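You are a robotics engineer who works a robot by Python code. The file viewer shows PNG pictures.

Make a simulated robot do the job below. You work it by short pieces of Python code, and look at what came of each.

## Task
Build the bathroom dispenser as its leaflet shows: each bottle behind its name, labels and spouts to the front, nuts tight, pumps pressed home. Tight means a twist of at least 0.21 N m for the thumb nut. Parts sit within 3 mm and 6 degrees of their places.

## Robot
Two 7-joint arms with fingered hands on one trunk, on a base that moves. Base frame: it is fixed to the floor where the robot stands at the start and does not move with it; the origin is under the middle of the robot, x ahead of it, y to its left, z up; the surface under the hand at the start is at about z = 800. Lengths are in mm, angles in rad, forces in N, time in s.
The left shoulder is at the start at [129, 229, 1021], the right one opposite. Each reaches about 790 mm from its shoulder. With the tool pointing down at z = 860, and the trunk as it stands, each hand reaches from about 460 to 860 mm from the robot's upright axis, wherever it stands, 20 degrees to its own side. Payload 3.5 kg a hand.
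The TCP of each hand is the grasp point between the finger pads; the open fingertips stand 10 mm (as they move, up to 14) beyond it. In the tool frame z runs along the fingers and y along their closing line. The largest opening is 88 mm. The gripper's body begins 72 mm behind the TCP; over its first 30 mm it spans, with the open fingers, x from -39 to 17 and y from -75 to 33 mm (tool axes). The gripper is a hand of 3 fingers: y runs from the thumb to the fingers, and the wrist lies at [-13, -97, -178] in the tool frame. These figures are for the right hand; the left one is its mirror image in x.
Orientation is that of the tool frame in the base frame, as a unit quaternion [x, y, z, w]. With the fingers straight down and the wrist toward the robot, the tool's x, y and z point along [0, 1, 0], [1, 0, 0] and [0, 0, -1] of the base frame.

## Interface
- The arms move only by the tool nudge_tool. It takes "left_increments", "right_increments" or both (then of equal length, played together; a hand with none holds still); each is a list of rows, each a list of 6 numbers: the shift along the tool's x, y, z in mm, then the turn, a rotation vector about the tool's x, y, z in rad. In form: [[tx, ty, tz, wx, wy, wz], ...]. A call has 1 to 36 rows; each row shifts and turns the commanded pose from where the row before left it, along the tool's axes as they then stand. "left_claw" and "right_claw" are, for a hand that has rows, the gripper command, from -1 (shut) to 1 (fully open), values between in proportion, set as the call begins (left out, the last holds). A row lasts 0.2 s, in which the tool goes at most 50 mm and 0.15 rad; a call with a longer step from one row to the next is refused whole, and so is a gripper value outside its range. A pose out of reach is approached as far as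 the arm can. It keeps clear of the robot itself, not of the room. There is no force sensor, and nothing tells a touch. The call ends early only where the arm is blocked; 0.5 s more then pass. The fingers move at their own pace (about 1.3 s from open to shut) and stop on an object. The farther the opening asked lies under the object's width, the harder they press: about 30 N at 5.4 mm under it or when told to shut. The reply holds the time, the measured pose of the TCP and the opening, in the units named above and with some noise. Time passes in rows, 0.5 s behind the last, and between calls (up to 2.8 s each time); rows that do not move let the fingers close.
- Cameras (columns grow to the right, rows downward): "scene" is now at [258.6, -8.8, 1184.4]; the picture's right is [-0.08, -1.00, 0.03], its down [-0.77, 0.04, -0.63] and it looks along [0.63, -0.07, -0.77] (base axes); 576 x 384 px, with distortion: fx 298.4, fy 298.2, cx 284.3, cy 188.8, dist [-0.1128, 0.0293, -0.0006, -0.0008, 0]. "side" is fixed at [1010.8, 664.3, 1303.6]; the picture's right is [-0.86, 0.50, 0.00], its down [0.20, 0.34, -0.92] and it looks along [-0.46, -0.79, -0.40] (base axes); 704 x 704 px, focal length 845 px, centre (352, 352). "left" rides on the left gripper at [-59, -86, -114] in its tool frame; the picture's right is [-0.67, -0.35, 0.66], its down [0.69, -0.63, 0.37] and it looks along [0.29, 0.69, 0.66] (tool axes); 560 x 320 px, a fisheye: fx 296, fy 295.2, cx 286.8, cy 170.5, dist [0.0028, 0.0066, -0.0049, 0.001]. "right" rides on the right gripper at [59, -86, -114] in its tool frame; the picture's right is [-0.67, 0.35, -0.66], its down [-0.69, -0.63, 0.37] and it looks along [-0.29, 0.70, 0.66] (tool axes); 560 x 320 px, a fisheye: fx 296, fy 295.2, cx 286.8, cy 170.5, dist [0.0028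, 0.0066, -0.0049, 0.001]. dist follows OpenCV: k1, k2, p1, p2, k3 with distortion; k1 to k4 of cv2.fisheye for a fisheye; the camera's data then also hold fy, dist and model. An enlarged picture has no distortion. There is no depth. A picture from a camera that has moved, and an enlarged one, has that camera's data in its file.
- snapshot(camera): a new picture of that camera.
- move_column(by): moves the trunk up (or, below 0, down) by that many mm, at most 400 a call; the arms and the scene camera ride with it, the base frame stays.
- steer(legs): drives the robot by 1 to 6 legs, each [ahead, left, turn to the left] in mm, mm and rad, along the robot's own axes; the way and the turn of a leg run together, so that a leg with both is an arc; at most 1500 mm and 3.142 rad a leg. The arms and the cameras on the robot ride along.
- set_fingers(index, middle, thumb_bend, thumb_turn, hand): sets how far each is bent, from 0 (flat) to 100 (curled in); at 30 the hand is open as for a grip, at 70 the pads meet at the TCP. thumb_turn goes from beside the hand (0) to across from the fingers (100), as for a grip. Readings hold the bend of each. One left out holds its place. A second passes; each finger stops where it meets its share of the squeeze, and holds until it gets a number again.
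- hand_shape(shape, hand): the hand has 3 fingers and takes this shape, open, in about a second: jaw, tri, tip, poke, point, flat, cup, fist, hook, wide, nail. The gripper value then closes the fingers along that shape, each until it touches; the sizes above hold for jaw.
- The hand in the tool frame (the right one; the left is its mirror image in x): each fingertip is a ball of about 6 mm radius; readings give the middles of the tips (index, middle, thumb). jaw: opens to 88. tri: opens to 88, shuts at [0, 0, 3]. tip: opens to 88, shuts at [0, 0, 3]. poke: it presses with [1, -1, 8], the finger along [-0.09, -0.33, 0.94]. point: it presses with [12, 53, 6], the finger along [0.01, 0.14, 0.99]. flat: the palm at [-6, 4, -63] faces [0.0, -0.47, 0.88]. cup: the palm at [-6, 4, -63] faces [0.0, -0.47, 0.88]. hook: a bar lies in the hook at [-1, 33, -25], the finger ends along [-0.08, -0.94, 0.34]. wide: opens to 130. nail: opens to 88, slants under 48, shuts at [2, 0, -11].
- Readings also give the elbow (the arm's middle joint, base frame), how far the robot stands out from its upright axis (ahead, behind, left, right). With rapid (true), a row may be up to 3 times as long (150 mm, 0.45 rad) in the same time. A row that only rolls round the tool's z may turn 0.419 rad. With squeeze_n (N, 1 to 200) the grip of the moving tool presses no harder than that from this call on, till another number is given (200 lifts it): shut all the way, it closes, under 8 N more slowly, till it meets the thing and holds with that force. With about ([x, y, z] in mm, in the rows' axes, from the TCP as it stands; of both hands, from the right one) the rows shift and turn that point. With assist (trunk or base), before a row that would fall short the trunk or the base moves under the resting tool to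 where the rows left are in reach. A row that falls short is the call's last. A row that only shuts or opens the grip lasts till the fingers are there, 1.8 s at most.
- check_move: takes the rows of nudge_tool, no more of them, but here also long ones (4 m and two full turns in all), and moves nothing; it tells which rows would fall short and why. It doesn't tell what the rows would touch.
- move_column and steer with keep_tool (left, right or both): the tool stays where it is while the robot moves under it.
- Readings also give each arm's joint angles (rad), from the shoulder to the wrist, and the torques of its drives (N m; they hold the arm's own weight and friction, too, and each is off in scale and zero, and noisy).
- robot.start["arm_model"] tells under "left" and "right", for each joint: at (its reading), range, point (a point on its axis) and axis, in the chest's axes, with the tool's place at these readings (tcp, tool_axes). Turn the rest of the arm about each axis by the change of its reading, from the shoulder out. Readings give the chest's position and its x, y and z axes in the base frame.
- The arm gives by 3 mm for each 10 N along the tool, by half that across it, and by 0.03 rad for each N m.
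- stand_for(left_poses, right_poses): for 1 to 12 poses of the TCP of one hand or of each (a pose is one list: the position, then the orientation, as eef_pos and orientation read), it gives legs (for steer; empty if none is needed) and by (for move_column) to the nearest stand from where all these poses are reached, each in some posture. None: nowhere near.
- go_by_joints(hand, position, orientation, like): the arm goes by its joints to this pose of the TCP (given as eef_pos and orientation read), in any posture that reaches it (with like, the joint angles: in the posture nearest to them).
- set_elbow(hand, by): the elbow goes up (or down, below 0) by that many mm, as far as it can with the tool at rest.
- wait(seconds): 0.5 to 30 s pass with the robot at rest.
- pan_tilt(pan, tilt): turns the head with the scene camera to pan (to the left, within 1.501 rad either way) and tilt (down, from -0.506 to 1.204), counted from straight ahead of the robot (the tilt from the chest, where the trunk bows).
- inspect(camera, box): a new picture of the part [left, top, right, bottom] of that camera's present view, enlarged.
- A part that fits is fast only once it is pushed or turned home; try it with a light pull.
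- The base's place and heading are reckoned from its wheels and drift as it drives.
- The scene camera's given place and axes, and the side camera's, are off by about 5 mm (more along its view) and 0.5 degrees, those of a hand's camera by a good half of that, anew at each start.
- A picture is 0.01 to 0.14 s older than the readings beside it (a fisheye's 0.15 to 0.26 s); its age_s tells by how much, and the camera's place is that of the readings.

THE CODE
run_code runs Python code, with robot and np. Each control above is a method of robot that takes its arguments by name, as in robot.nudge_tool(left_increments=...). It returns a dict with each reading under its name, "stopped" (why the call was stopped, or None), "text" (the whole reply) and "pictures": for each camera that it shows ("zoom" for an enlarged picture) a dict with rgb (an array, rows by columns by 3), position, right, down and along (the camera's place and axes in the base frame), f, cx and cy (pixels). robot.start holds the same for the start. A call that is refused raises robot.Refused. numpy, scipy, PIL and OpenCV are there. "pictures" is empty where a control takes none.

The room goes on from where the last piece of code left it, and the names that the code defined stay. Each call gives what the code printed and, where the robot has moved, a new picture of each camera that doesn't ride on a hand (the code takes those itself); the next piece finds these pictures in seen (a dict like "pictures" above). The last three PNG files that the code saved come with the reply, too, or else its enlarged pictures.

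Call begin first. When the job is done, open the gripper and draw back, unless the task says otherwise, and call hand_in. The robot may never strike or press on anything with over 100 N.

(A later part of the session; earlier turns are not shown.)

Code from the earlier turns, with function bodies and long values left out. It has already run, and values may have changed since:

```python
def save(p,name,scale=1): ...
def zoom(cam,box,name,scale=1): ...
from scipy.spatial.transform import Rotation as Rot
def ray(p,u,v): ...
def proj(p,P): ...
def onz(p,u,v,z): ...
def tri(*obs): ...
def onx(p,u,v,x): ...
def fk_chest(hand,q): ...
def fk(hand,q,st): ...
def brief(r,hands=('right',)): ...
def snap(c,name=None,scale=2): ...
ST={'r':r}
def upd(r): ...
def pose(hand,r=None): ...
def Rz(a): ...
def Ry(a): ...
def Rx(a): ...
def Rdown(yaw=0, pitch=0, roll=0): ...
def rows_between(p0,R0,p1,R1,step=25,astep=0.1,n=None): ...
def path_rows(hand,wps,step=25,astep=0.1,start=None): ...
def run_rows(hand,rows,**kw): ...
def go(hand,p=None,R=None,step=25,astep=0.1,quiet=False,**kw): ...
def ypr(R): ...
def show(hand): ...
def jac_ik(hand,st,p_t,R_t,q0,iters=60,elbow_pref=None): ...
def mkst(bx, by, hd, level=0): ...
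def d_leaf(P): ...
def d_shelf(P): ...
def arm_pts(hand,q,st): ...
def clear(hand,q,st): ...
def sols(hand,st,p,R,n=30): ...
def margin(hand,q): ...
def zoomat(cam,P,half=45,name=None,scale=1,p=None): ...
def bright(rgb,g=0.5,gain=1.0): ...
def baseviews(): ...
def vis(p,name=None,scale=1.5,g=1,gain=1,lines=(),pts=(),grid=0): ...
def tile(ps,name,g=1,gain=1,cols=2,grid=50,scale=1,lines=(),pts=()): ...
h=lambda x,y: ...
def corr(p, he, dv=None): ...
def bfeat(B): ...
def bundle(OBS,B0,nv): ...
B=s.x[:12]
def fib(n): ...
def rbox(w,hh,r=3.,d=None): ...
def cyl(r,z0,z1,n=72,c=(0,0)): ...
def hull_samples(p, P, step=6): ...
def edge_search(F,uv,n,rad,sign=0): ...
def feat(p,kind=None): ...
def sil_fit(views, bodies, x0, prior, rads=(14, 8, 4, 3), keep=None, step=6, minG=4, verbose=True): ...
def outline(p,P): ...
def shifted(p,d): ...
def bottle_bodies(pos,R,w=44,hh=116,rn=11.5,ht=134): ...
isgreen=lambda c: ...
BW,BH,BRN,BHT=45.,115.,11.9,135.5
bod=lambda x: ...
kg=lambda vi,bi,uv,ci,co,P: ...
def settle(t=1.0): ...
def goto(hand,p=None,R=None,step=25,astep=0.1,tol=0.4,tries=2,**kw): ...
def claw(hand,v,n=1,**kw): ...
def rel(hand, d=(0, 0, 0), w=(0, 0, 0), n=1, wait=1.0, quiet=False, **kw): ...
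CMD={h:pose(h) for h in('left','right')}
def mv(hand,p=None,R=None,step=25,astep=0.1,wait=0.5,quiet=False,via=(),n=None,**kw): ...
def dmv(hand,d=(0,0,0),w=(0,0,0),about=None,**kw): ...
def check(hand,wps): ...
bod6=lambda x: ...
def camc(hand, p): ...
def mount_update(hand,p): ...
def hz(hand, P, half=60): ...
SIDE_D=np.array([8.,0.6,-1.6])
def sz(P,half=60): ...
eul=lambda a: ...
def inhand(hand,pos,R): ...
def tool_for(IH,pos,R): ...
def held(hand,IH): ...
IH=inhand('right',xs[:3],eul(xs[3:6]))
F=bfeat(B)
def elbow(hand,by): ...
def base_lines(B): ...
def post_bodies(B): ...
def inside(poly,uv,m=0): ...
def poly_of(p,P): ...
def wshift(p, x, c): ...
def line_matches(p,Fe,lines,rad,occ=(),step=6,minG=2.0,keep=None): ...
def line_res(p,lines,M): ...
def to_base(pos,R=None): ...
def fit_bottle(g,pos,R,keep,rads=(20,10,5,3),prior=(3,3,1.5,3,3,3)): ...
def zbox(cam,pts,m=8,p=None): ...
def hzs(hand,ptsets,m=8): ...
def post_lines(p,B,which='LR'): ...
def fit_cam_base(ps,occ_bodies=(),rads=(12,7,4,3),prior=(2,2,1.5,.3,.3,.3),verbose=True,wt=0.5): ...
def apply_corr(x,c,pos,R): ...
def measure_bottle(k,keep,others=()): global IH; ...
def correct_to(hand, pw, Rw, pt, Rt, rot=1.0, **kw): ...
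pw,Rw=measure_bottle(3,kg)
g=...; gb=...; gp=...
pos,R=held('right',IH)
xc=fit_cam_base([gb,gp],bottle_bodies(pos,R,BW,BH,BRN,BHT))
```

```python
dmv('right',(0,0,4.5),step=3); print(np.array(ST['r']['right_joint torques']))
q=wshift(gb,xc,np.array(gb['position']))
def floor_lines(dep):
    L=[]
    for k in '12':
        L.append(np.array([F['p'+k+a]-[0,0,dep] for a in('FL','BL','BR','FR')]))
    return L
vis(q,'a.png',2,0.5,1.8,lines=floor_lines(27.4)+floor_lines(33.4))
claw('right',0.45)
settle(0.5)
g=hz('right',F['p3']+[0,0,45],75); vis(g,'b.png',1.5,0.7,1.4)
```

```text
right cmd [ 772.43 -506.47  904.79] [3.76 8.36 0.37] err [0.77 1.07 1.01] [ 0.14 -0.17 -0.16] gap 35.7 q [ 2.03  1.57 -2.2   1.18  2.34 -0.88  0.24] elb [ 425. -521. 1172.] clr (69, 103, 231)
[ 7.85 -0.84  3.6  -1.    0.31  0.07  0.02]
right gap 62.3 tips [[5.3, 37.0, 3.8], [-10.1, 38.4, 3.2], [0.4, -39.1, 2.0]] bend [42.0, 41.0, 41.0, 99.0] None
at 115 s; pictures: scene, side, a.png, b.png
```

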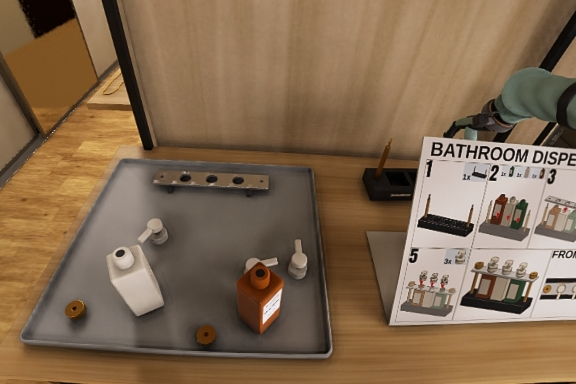

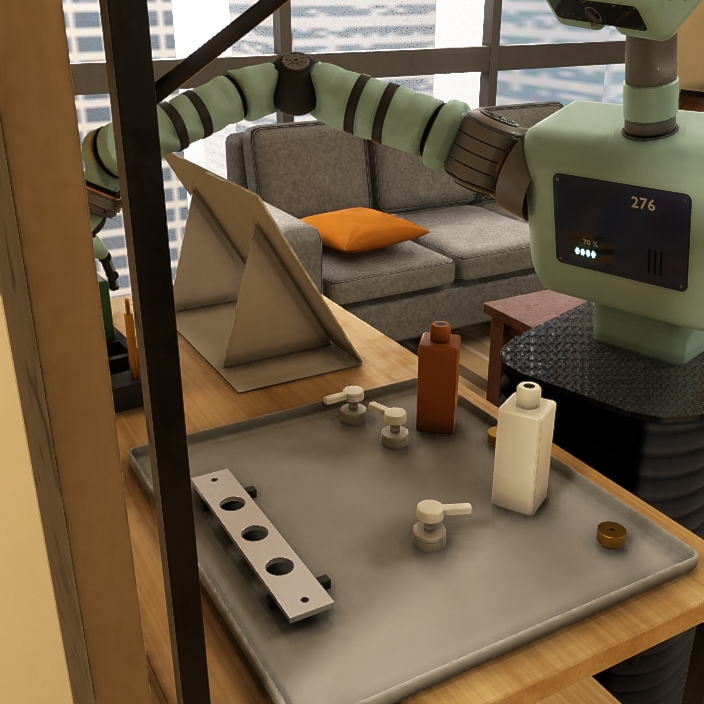

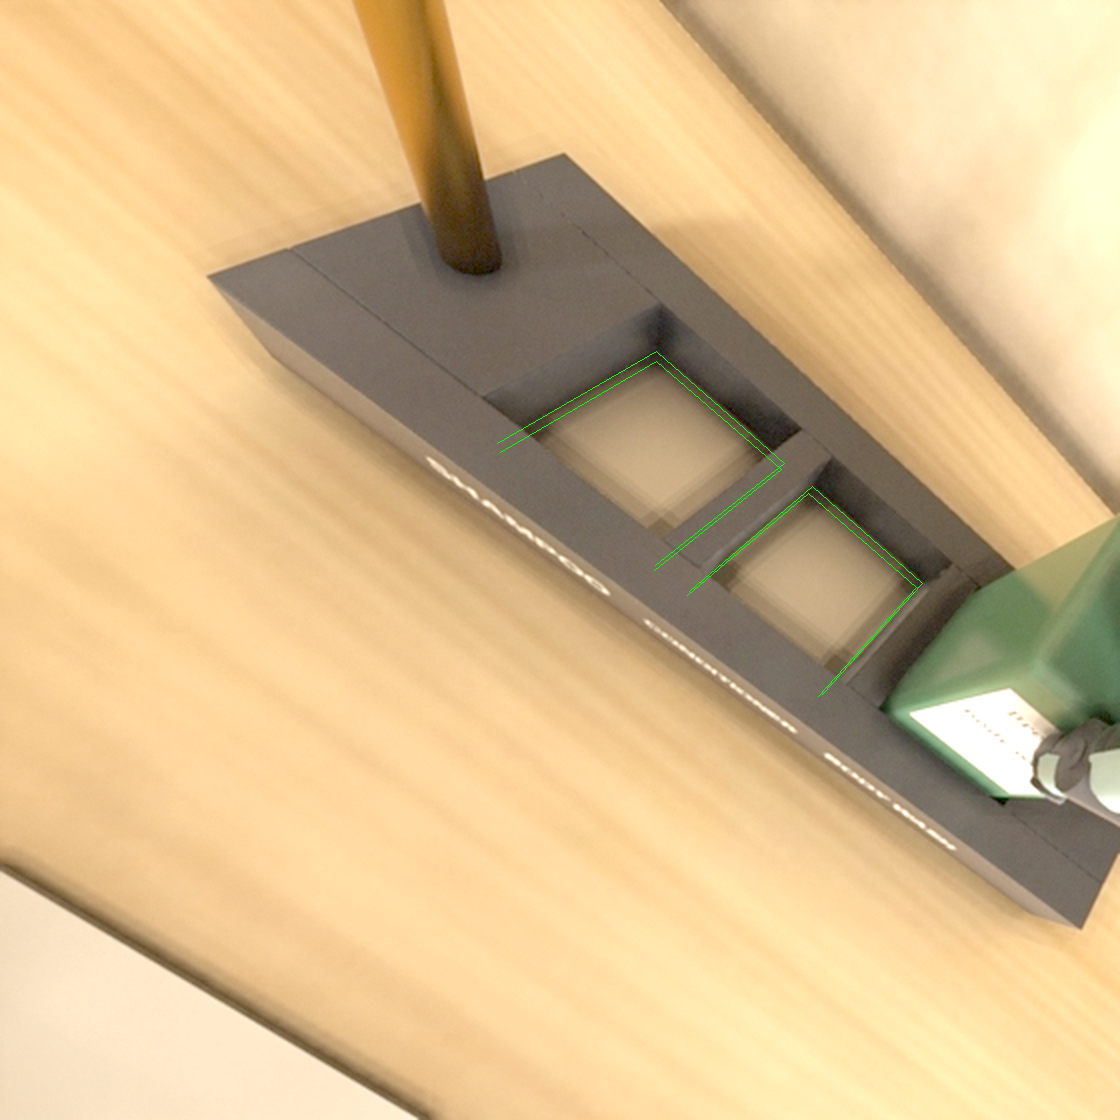

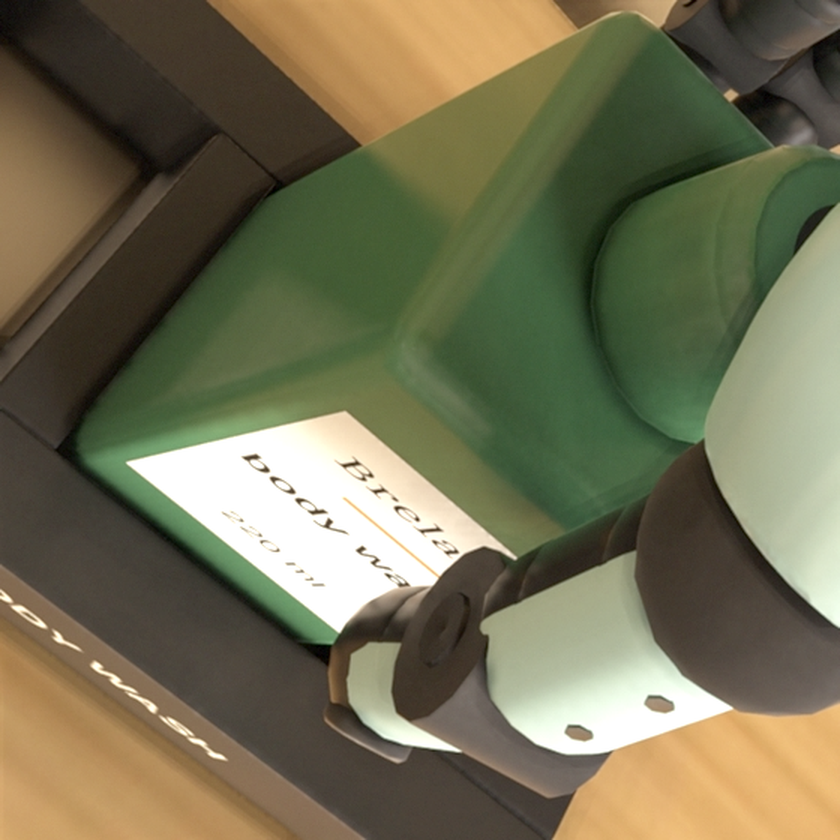

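```python
dmv('right',(0,0,60),step=10)
dmv('right',(-15,30,50),step=15)
DEP=27.4
def seated(k): return F['p%d'%k]-[0,0,DEP],Rz(B[3])
def check_seated(k,keep,others=(),name='a.png'):
    pos,R=seated(k)
    g,gb,gp=hzs('right',[np.concatenate(bottle_bodies(pos,R,BW,BH,BRN,BHT))[::20],np.array([F[n] for n in('FL','BL','FR','p3BR')]),np.array([F['studL'],F['shL']-[0,0,85]])])
    xc=fit_cam_base([gb,gp,g],bottle_bodies(pos,R,BW,BH,BRN,BHT)+list(others))
    q=wshift(g,xc,np.array(g['position']))
    x,M=sil_fit([(q,None)],bod6,np.r_[pos,B[3],0,0],[2,2,4,3,1,1],rads=(12,6,3),keep=lambda vi,bi,uv,ci,co,P:P[2]>B[2]+3 and keep(vi,bi,uv,ci,co,P))
    print('bottom',to_base(x[:3],eul(x[3:6])),'neck top',to_base(x[:3]+eul(x[3:6])@[0,0,BHT]))
    vis(q,name,1.5,0.6,1.6,lines=base_lines(B)+[outline(q,b) for b in post_bodies(B)+bod6(x)])
check_seated(3,kg)
```

```text
right cmd [ 772.43 -506.47  964.79] [3.76 8.36 0.37] err [-0.53  1.37 -3.59] [ 0.14  0.16 -0.08] gap 62.3 q [ 2.1   1.61 -2.09  1.15  2.32 -1.09  0.33] elb [ 415. -525. 1184.] clr (110, 103, 195)
right cmd [ 757.43 -476.47 1014.79] [3.76 8.36 0.37] err [-0.13  0.17 -0.89] [ 0.14  0.16 -0.08] gap 62.3 q [ 2.25  1.65 -2.06  1.25  2.25 -1.26  0.52] elb [ 398. -529. 1195.] clr (149, 118, 153)
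cam corr [-0.59  0.16 -0.47  0.11  0.13 -0.03] n [(209, 14), (57, 55), (144, 1)] inl 421 med 0.3
fit [ 769.59 -503.46  808.84    3.75    0.47    0.55] sd [0.26 0.23 0.45 0.2  0.2  0.2 ] n 77 inl 74 med 0.14
bottom (array([ -0.69, -55.9 , -26.06]), array([0.43, 0.47, 0.55])) neck top [  0.42 -57.19 109.43]
at 119 s; pictures: scene, side, a.png
```

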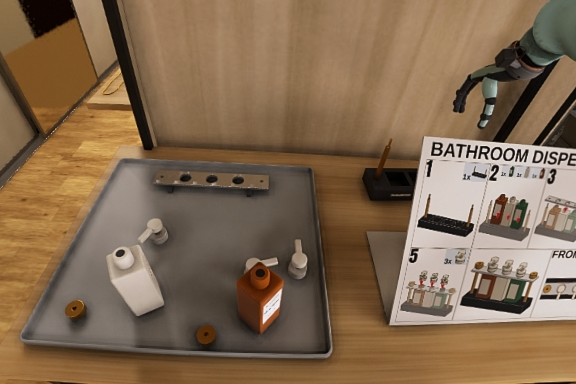

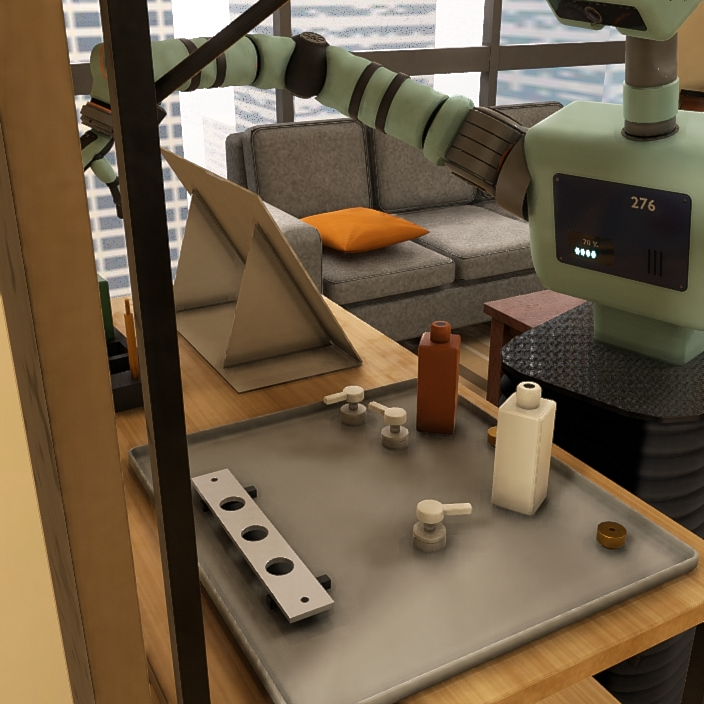

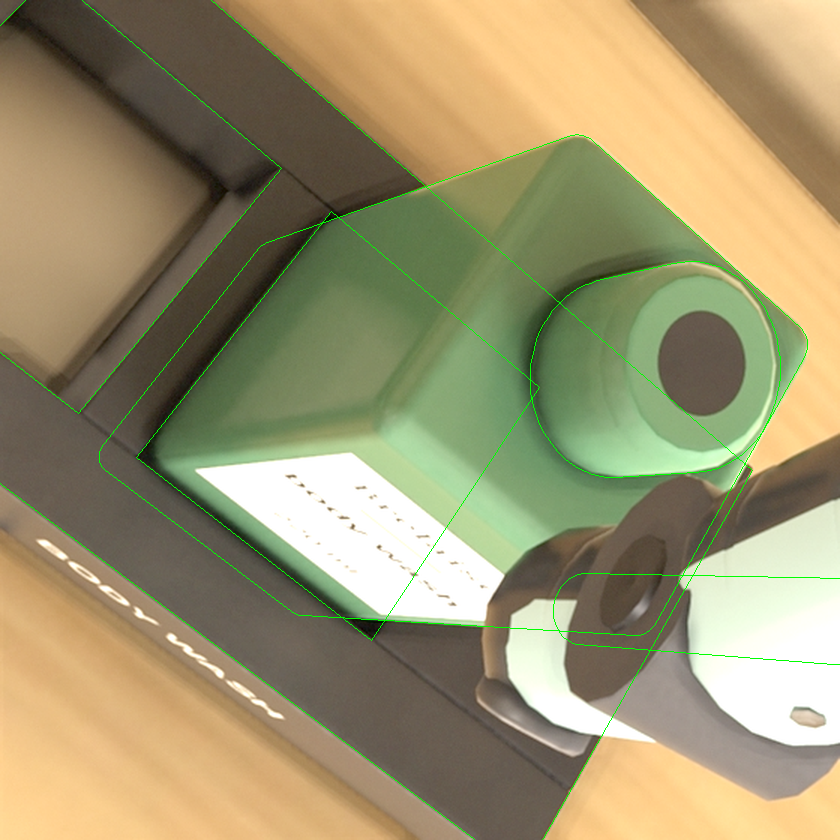

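```python
mv('right',[720,-330,1060],Rdown(10,8))
mv('right',[600,-150,1090],Rdown(45,5))
check('right',[([560,-20,1050],Rdown(100,5))])
mv('right',[560,-20,1050],Rdown(100,5))
a=snap('right','a.png')
W0=np.array([486,97,801.]);O0=np.array([466,-80,801.])
ws=zoomat('scene',W0+[0,0,70],50);wd=sz(W0+[0,0,70],80)
tile([ws,wd],'b.png')
```

```text
right cmd [ 720. -330. 1060.] [10.  8.  0.] err [ 2.7  1.1 -1.8] [-0.04  0.22  0.17] gap 62.3 q [ 2.43  1.55 -2.03  1.56  2.19 -1.37  0.9 ] elb [ 408. -503. 1225.] clr (166, 136, 108)
right cmd [ 600. -150. 1090.] [45.  5.  0.] err [ 0.1  1.3 -1.1] [ 0.24  0.18 -0.09] gap 62.3 q [ 2.52  1.41 -1.86  1.92  2.29 -1.24  0.79] elb [ 414. -470. 1258.] clr (199, 223, 123)
every row is in reach
right cmd [ 560.  -20. 1050.] [100.   5.   0.] err [ 0.8  2.  -0.1] [ 0.    0.55 -0.03] gap 62.3 q [ 2.22  1.03 -1.57  1.66  2.66 -1.25 -0.15] elb [ 488. -368. 1224.] clr (191, 235, 134)
at 127 s; pictures: scene, side, a.png, b.png
```

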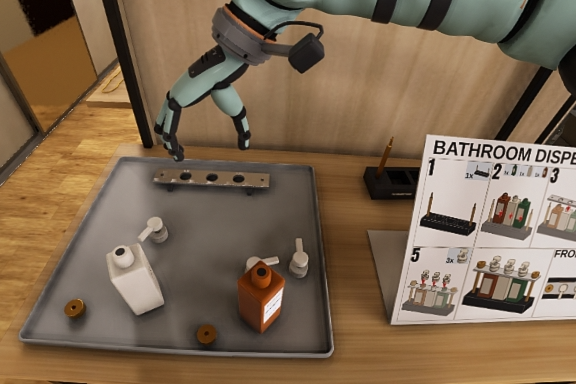

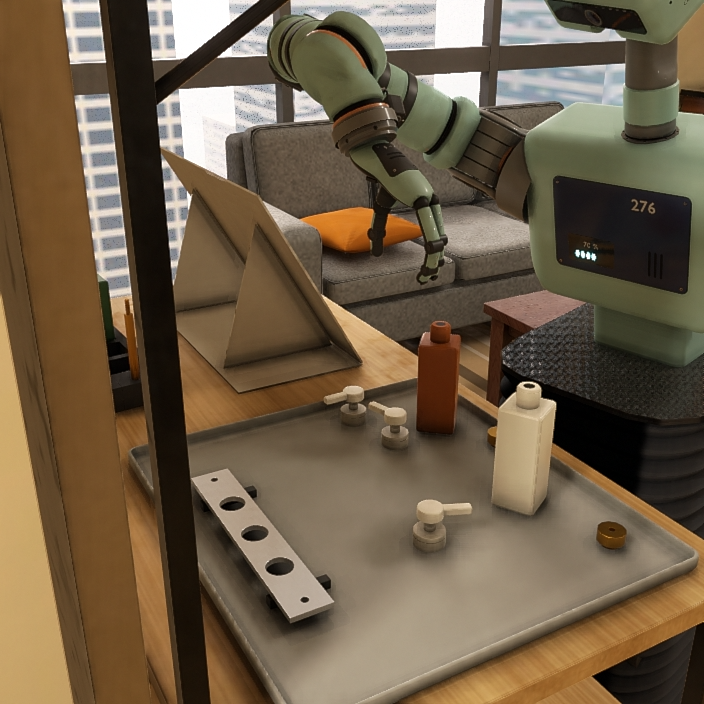

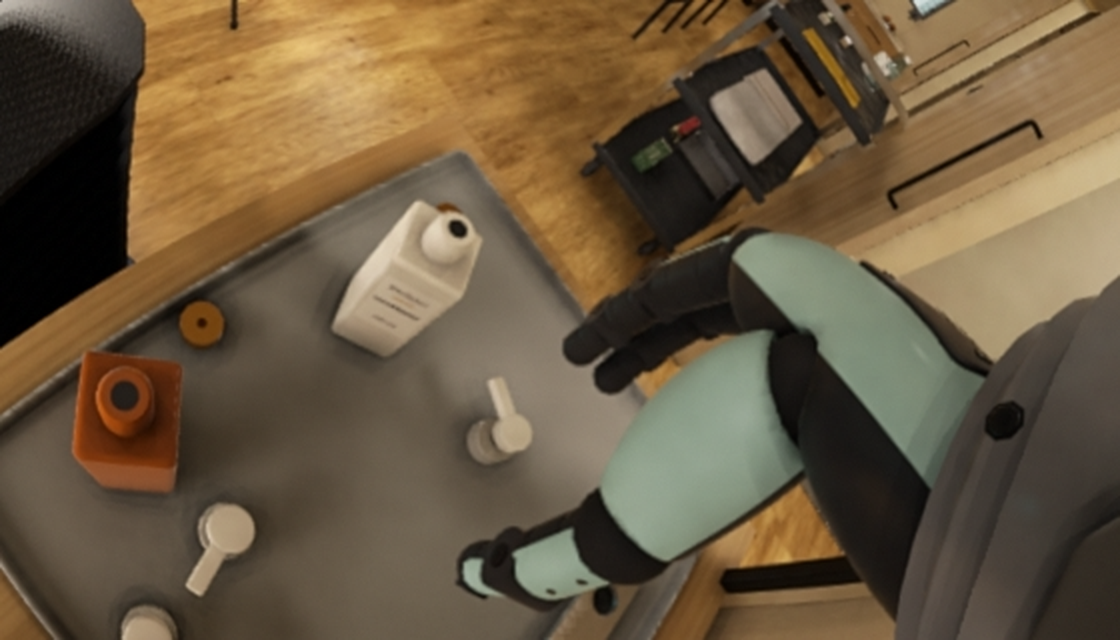

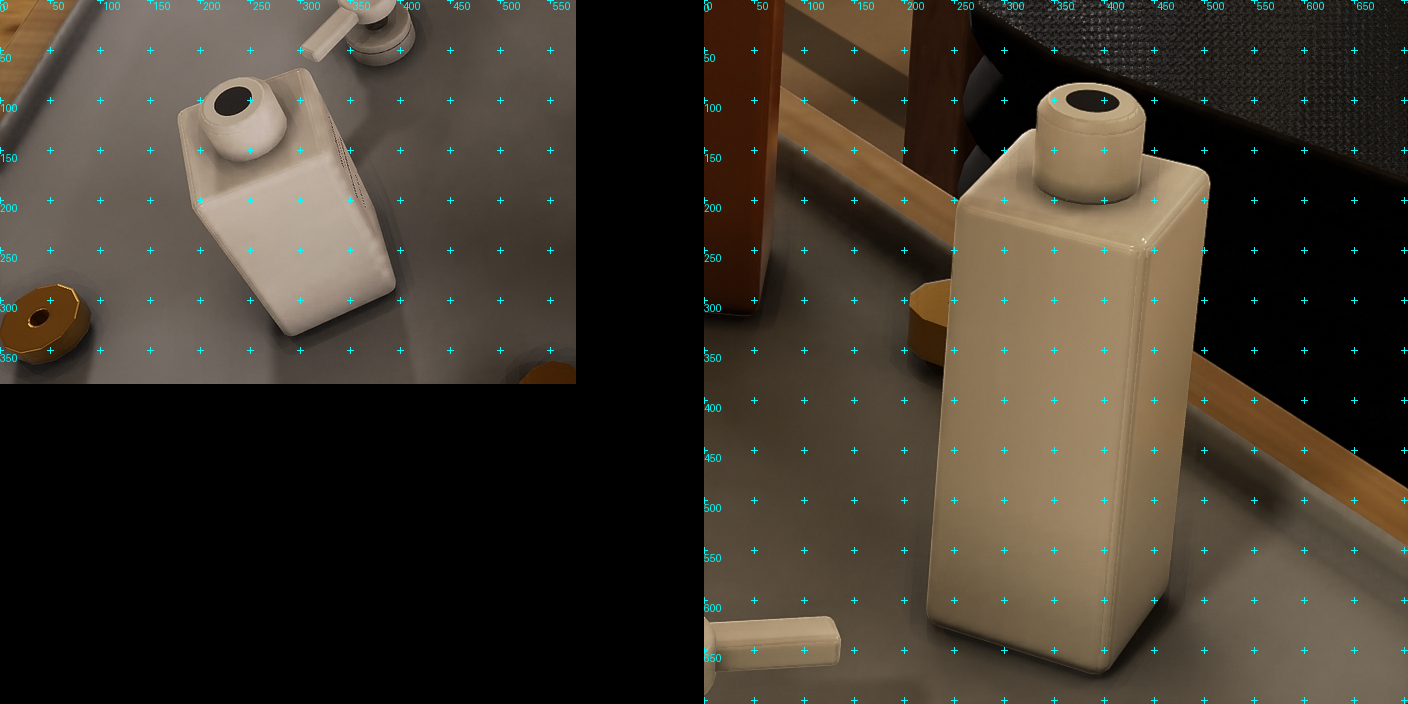

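```python
wr=hz('right',W0+[0,0,70],50)
nk=onz(ws,233,101,801+BHT); print(nk, onz(wd,1092-704,101,801+BHT))
bod=lambda x:bottle_bodies(x[:3],Rz(x[3]),BW,BH,BRN,BHT)
kw_=lambda vi,bi,uv,ci,co,P:ci.sum()>co.sum()+10
best=None
for y0 in (105,115,125):
    x,M=sil_fit([(wr,None),(wd,lambda x:shifted(wd,x[4:7]))],bod,np.r_[485,97,801,y0,0,0,0],[6,6,1,20,3,3,3],rads=(30,14,8,4,3),keep=kw_)
xw=x
vis(wr,'a.png',1.5,lines=[outline(wr,b) for b in bod(x)])
```

```text
[483.14  99.86 936.5 ] [484.39  98.45 936.5 ]
fit [484.59  96.53 801.43 117.69  -3.79  -6.42  -3.19] sd [0.06 0.21 0.3  0.14 0.41 0.47 0.47] n 450 inl 356 med 0.77
fit [484.59  96.53 801.43 117.69  -3.79  -6.42  -3.19] sd [0.06 0.21 0.3  0.14 0.41 0.47 0.47] n 450 inl 356 med 0.77
fit [484.59  96.53 801.43 117.69  -3.79  -6.42  -3.19] sd [0.06 0.21 0.3  0.14 0.41 0.47 0.47] n 450 inl 356 med 0.77
at 127 s; pictures: a.png
```

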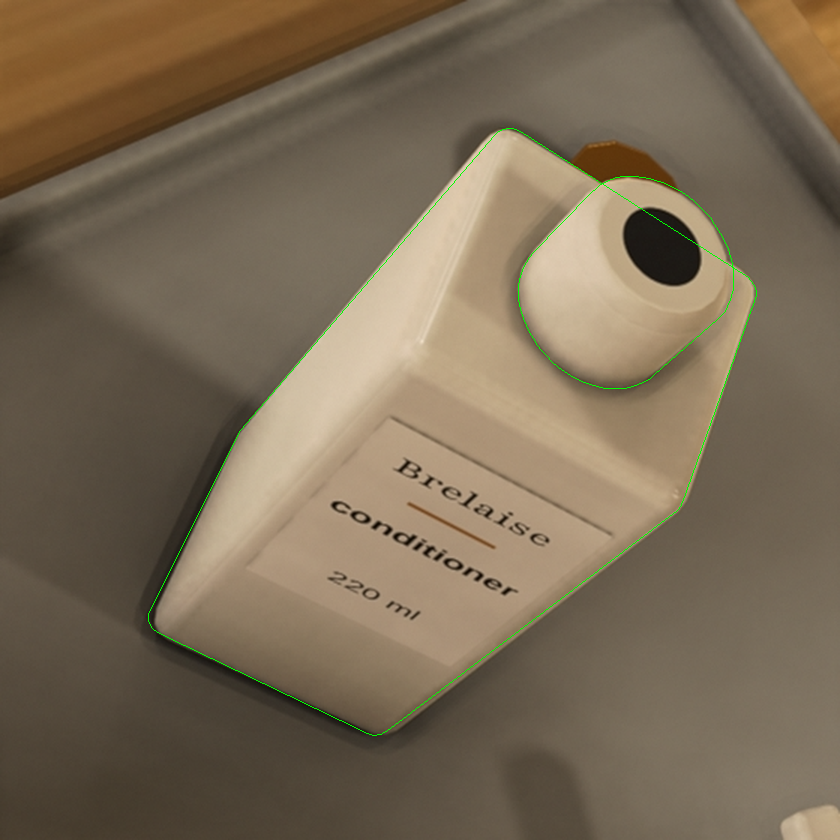

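```python
W=xw[:3].copy();Wyaw=xw[3]
claw('right',0.6)
check('right',[([W[0],W[1],975],Rdown(Wyaw,10)),([W[0],W[1],900],None)])
mv('right',[W[0],W[1],1020],Rdown(Wyaw,10))
mv('right',[W[0],W[1],965],step=15)
wr=hzs('right',[np.concatenate(bod(xw))[::20]],12)[0]
x,M=sil_fit([(wr,None)],bod,np.r_[W,Wyaw],[5,5,2,10],rads=(25,14,8,4,3),keep=kw_)
vis(wr,'a.png',1.5,lines=[outline(wr,b) for b in bod(x)])
```

```text
right gap 68.8 tips [[5.4, 40.5, 3.0], [-10.6, 41.2, 3.1], [0.2, -41.9, 1.9]] bend [38.0, 38.0, 39.0, 99.0] None
every row is in reach
right cmd [ 484.59   96.53 1020.  ] [117.69  10.     0.  ] err [-0.79  0.07  0.7 ] [-0.15  0.41 -0.08] gap 69.1 q [ 2.2   0.61 -1.47  1.48  2.63 -1.33 -0.17] elb [ 496. -247. 1215.] clr (191, 343, 183)
right cmd [484.59  96.53 965.  ] [117.69  10.     0.  ] err [ 1.21 -1.03  2.2 ] [-0.15  0.41 -0.08] gap 69.1 q [ 2.11  0.6  -1.49  1.53  2.5  -1.22 -0.18] elb [ 507. -242. 1186.] clr (162, 329, 208)
fit [484.36  94.72 796.8  130.21] sd [0.33 0.47 1.37 0.7 ] n 11 inl 9 med 0.68
at 132 s; pictures: scene, side, a.png
```

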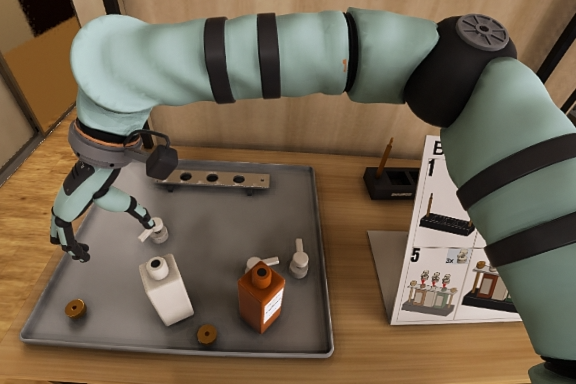

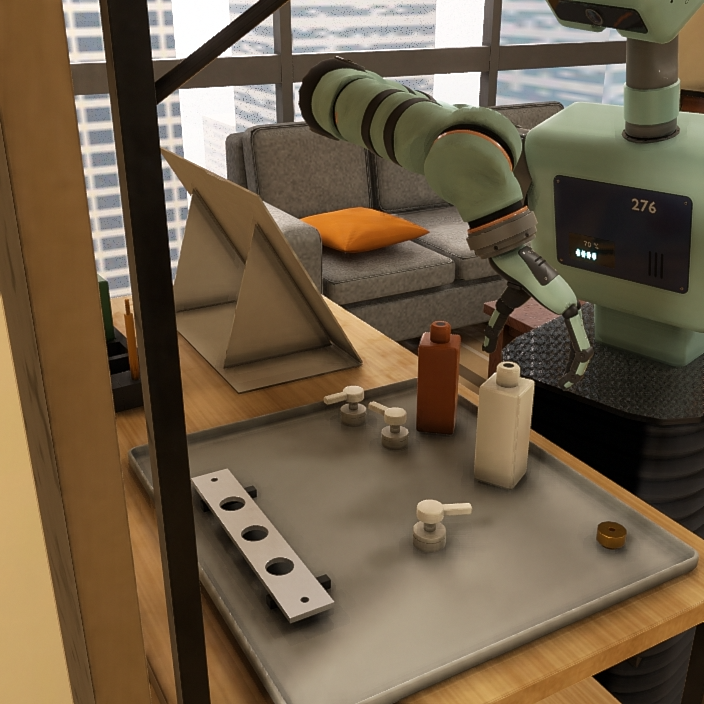

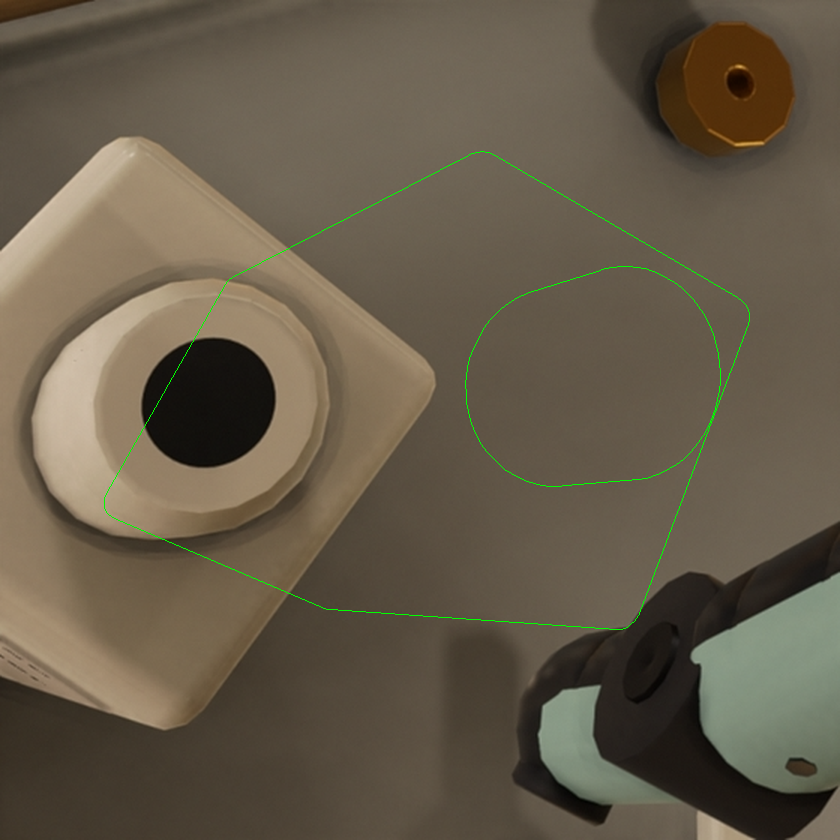

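```python
dmv('right',(0,0,40),step=15)
S=snap('scene');D=shifted(snap('side'),SIDE_D)
n1=onz(S,156,264,801+BHT);n2=onz(D,508,366,801+BHT);print(n1,n2)
W0=np.r_[(n1+n2)[:2]/2,801]
wr=hz('right',W0+[0,0,70],60);wd=sz(W0+[0,0,70],80)
for y0 in (110,125):
    x,M=sil_fit([(wr,None),(wd,lambda x:shifted(wd,x[4:7]))],bod,np.r_[W0,y0,-3,-6,-3],[6,6,1,20,3,3,3],rads=(30,14,8,4,3),keep=kw_)
xw=x
vis(wr,'a.png',1.5,lines=[outline(wr,b) for b in bod(x)])
d2=shifted(wd,x[4:7]);vis(d2,'b.png',1,lines=[outline(d2,b) for b in bod(x)])
```

```text
right cmd [ 484.59   96.53 1005.  ] [117.69  10.     0.  ] err [ 0.61 -0.63  0.4 ] [-0.15  0.41 -0.08] gap 69.1 q [ 2.17  0.61 -1.47  1.49  2.59 -1.3  -0.17] elb [ 502. -243. 1206.] clr (183, 339, 187)
[469.73  51.74 936.5 ] [471.33  50.37 936.5 ]
fit [469.41  51.24 800.71 117.1   -4.17  -2.75  -3.59] sd [0.04 0.07 0.33 0.13 0.35 0.41 0.41] n 417 inl 352 med 0.6
fit [469.41  51.24 800.71 117.1   -4.17  -2.76  -3.59] sd [0.04 0.07 0.33 0.13 0.35 0.41 0.41] n 417 inl 352 med 0.6
at 134 s; pictures: scene, side, a.png, b.png
```

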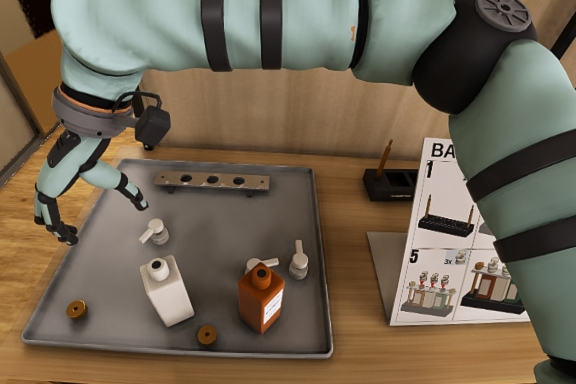

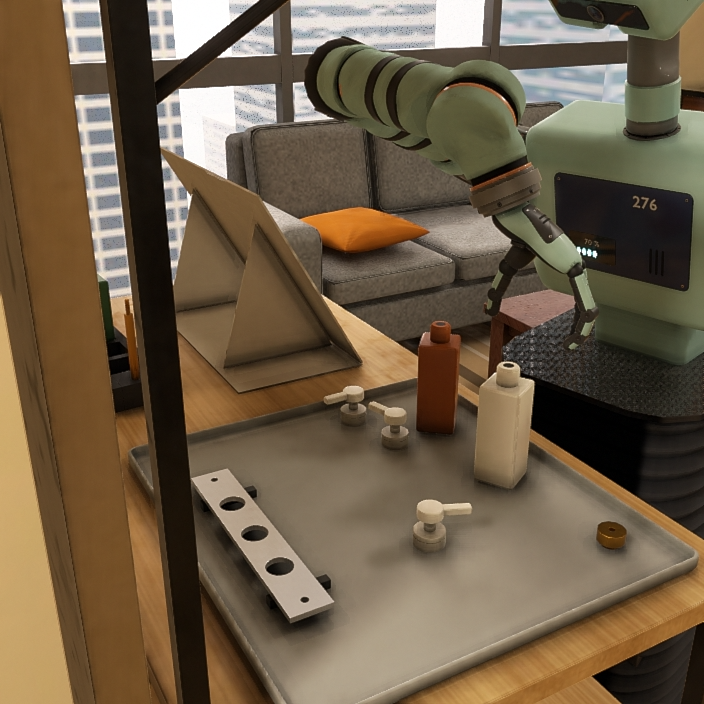

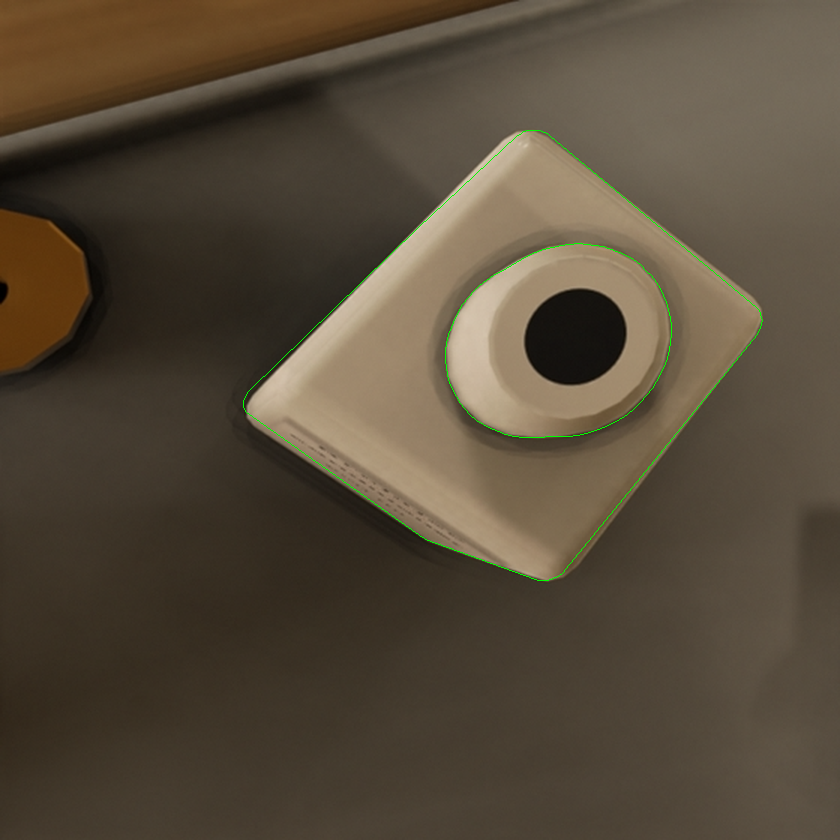

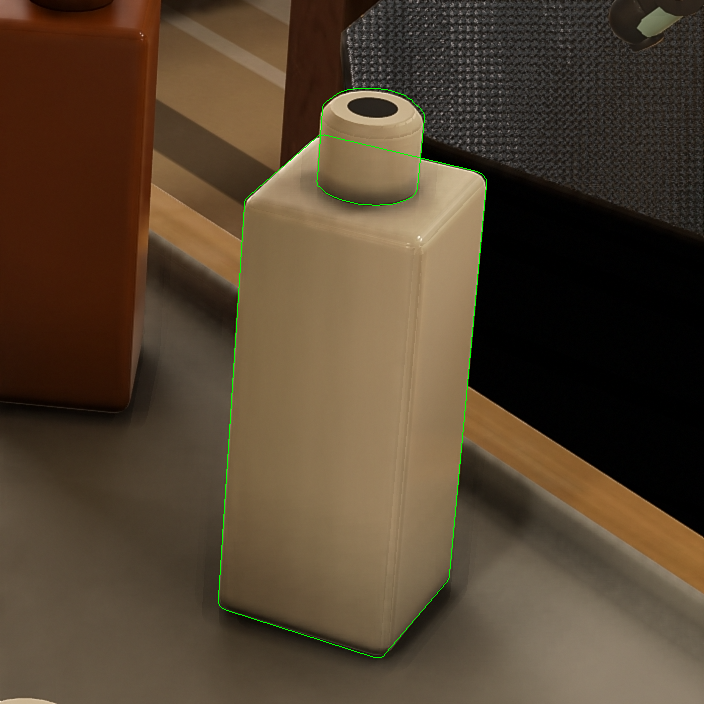

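```python
W=xw[:3].copy();Wyaw=118
mv('right',[W[0],W[1],1000],Rdown(Wyaw,10))
mv('right',[W[0],W[1],965],step=15)
wr=hzs('right',[np.concatenate(bod(xw))[::20]],12)[0]
x,M=sil_fit([(wr,None)],bod,np.r_[W,Wyaw],[5,5,2,10],rads=(25,14,8,4,3),keep=kw_)
vis(wr,'a.png',1.5,lines=[outline(wr,b) for b in bod(x)])
if len(M)>80 and np.linalg.norm(x[:2]-W[:2])<4:
    W=x[:3].copy();Wyaw=x[3]
    mv('right',[W[0],W[1],900],Rdown(Wyaw,10),step=12)
    wr=hzs('right',[np.concatenate(bod(x))[::20]],12)[0]
    x,M=sil_fit([(wr,None)],lambda x:bod(x)[:1],np.r_[W,Wyaw],[5,5,2,10],rads=(14,8,4,3),keep=kw_)
    vis(wr,'b.png',1.5,lines=[outline(wr,b) for b in bod(x)])
```

```text
right cmd [ 469.41   51.24 1000.  ] [118.  10.   0.] err [-0.11 -0.54  3.3 ] [-0.22  0.2   0.1 ] gap 69.1 q [ 2.15  0.76 -1.46  1.71  2.54 -1.25 -0.13] elb [ 506. -290. 1213.] clr (178, 305, 187)
right cmd [469.41  51.24 965.  ] [118.  10.   0.] err [-0.31 -0.64  1.7 ] [-0.25  0.32  0.2 ] gap 69.1 q [ 2.1   0.74 -1.51  1.75  2.46 -1.16 -0.15] elb [ 509. -286. 1194.] clr (163, 295, 202)
fit [469.08  50.43 800.87 118.64] sd [0.03 0.07 0.14 0.12] n 249 inl 204 med 0.5
right cmd [469.08  50.43 900.  ] [118.64  10.     0.  ] err [-0.68 -1.03  1.2 ] [-0.28  0.35  0.04] gap 69.1 q [ 1.99  0.7  -1.55  1.78  2.28 -1.05 -0.17] elb [ 521. -281. 1158.] clr (125, 279, 234)
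fit [469.01  50.12 801.12 119.46] sd [0.05 0.1  0.18 0.22] n 120 inl 105 med 0.56
at 139 s; pictures: scene, side, a.png, b.png
```

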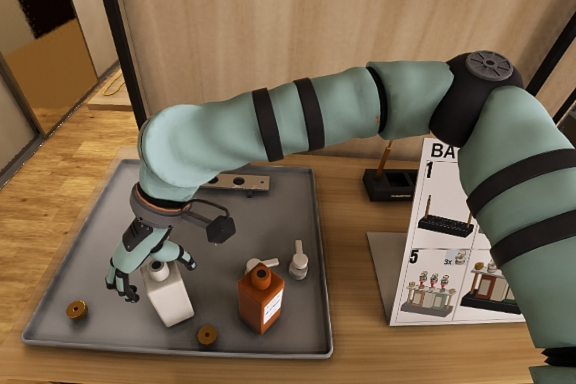

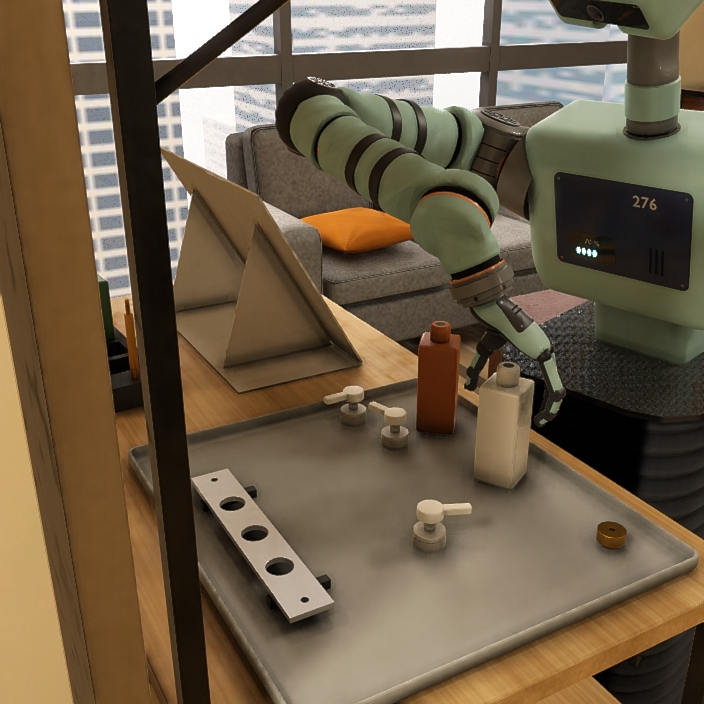

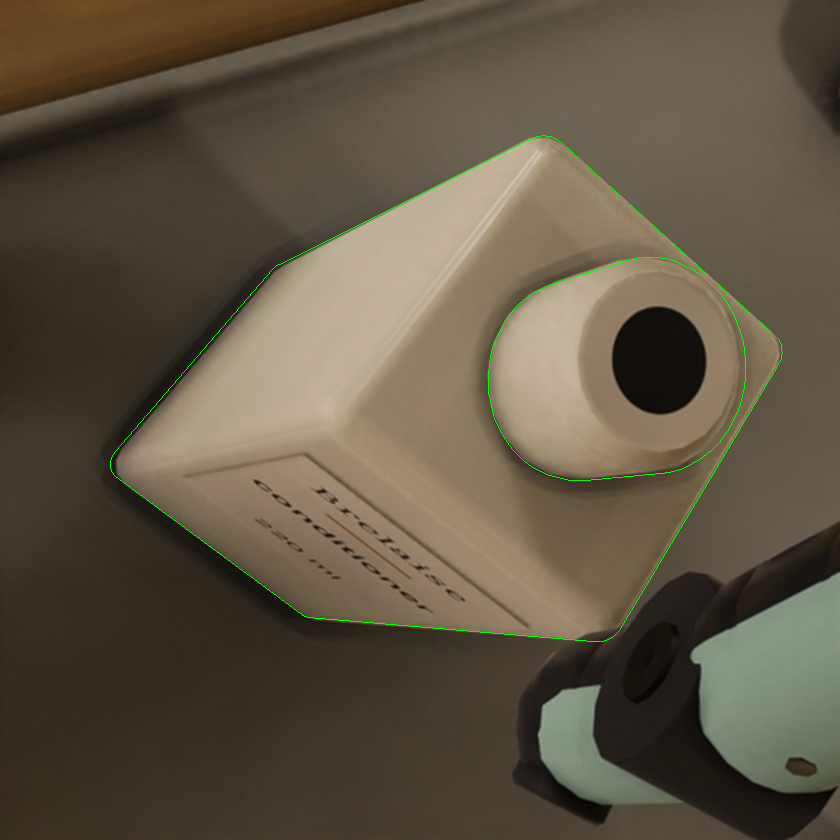

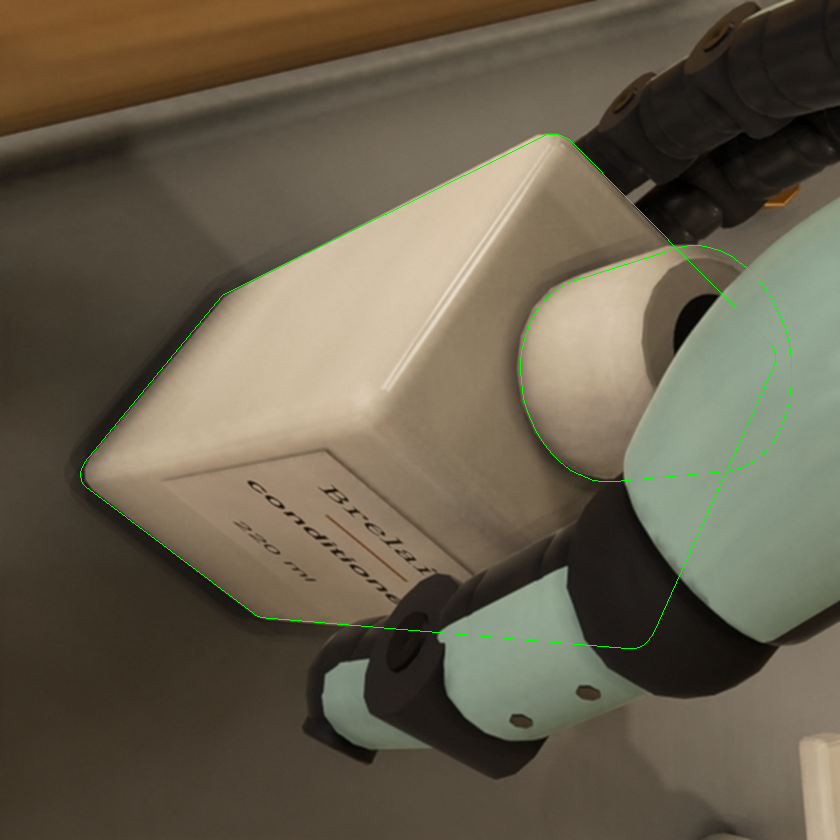

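```python
W=np.r_[x[:2],801.];Wyaw=119
claw('right',-1,squeeze_n=25); settle(0.5)
IH=inhand('right',W,Rz(Wyaw))
dmv('right',(0,0,40),step=10)
pos,R=held('right',IH)
g=hzs('right',[rbox(BW,BH)[::50]@R.T+pos])[0]
x=fit_bottle(g,pos,R,kw_); IH=inhand('right',x[:3],eul(x[3:6]))
vis(g,'c.png',1,lines=[outline(g,b) for b in bod6(x)])
if 30<ST['r']['right_finger_gap']<45:
    pt,Rt=tool_for(IH,np.r_[F['p2'][:2],968],Rz(B[3])); print(pt,ypr(Rt))
    mv('right',[490,40,1070],step=20)
    mv('right',[640,-100,1070],Rdown(40,10),step=20,astep=0.08)
    mv('right',[730,-220,1068],Rt,step=20,astep=0.08)
    mv('right',pt,Rt,step=20)
    elbow('right',60)
    GB=bottle_bodies(*seated(3),BW,BH,BRN,BHT)
    pw,Rw=measure_bottle(2,kw_,GB)
```

```text
right gap 41.4 tips [[4.4, 26.9, 2.7], [-10.6, 26.9, 4.1], [0.1, -28.5, 3.1]] bend [52.0, 51.0, 51.0, 100.0] None
right cmd [469.08  50.43 940.  ] [118.64  10.     0.  ] err [0.42 0.37 0.2 ] [-0.28  0.35  0.04] gap 35.6 q [ 2.06  0.73 -1.52  1.77  2.39 -1.12 -0.16] elb [ 513. -286. 1180.] clr (146, 288, 218)
fit [470.17  49.05 841.41 119.42   0.95  -1.07] sd [0.05 0.06 0.25 0.16 0.1  0.06] n 137 inl 131 med 0.08
[ 767.24 -449.16 1066.59] [2.72 9.07 1.09]
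right cmd [ 490.   40. 1070.] [118.64  10.     0.  ] err [ 0.5  0.5 -1.3] [-0.25  0.24  0.05] gap 35.7 q [ 2.19  0.78 -1.36  1.57  2.71 -1.5  -0.11] elb [ 498. -294. 1224.] clr (195, 311, 148)
right cmd [ 640. -100. 1070.] [40. 10.  0.] err [ 1.5 -1.9 -1.7] [0.23 0.19 0.24] gap 35.7 q [ 2.38  1.17 -1.79  1.68  2.3  -1.31  0.87] elb [ 457. -408. 1257.] clr (217, 240, 106)
right cmd [ 730. -220. 1068.] [2.72 9.07 1.09] err [ 0.8  1.5 -1.6] [-0.07  0.15 -0.02] gap 35.7 q [ 2.44  1.25 -2.02  1.49  2.21 -1.39  1.24] elb [ 447. -432. 1253.] clr (184, 193, 99)
right cmd [ 767.24 -449.16 1066.59] [2.72 9.07 1.09] err [ 0.86 -0.54 -0.49] [0.02 0.08 0.05] gap 35.0 q [ 2.27  1.55 -1.94  1.13  2.31 -1.46  0.62] elb [ 415. -507. 1209.] clr (187, 171, 98)
elbow [ 412. -486. 1247.] q [ 2.58  1.45 -2.51  1.11  2.53 -1.26  0.46] err [ 0.76 -0.14 -0.69] clr (199, 170, 98) None
fit [ 765.2  -447.46  967.96    3.2     1.02   -0.08] sd [0.05 0.06 0.2  0.17 0.09 0.1 ] n 117 inl 112 med 0.12
cam corr [ 0.28 -0.57 -0.28 -0.1   0.08  0.06] n [(180, 6), (84, 31), (70, 17)] inl 357 med 0.27
bottle bottom relative to pocket 2 [ -1.87  -0.61 132.75] ypr [-0.06  1.11 -0.17]
at 158 s; pictures: scene, side, c.png, a.png, b.png
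```

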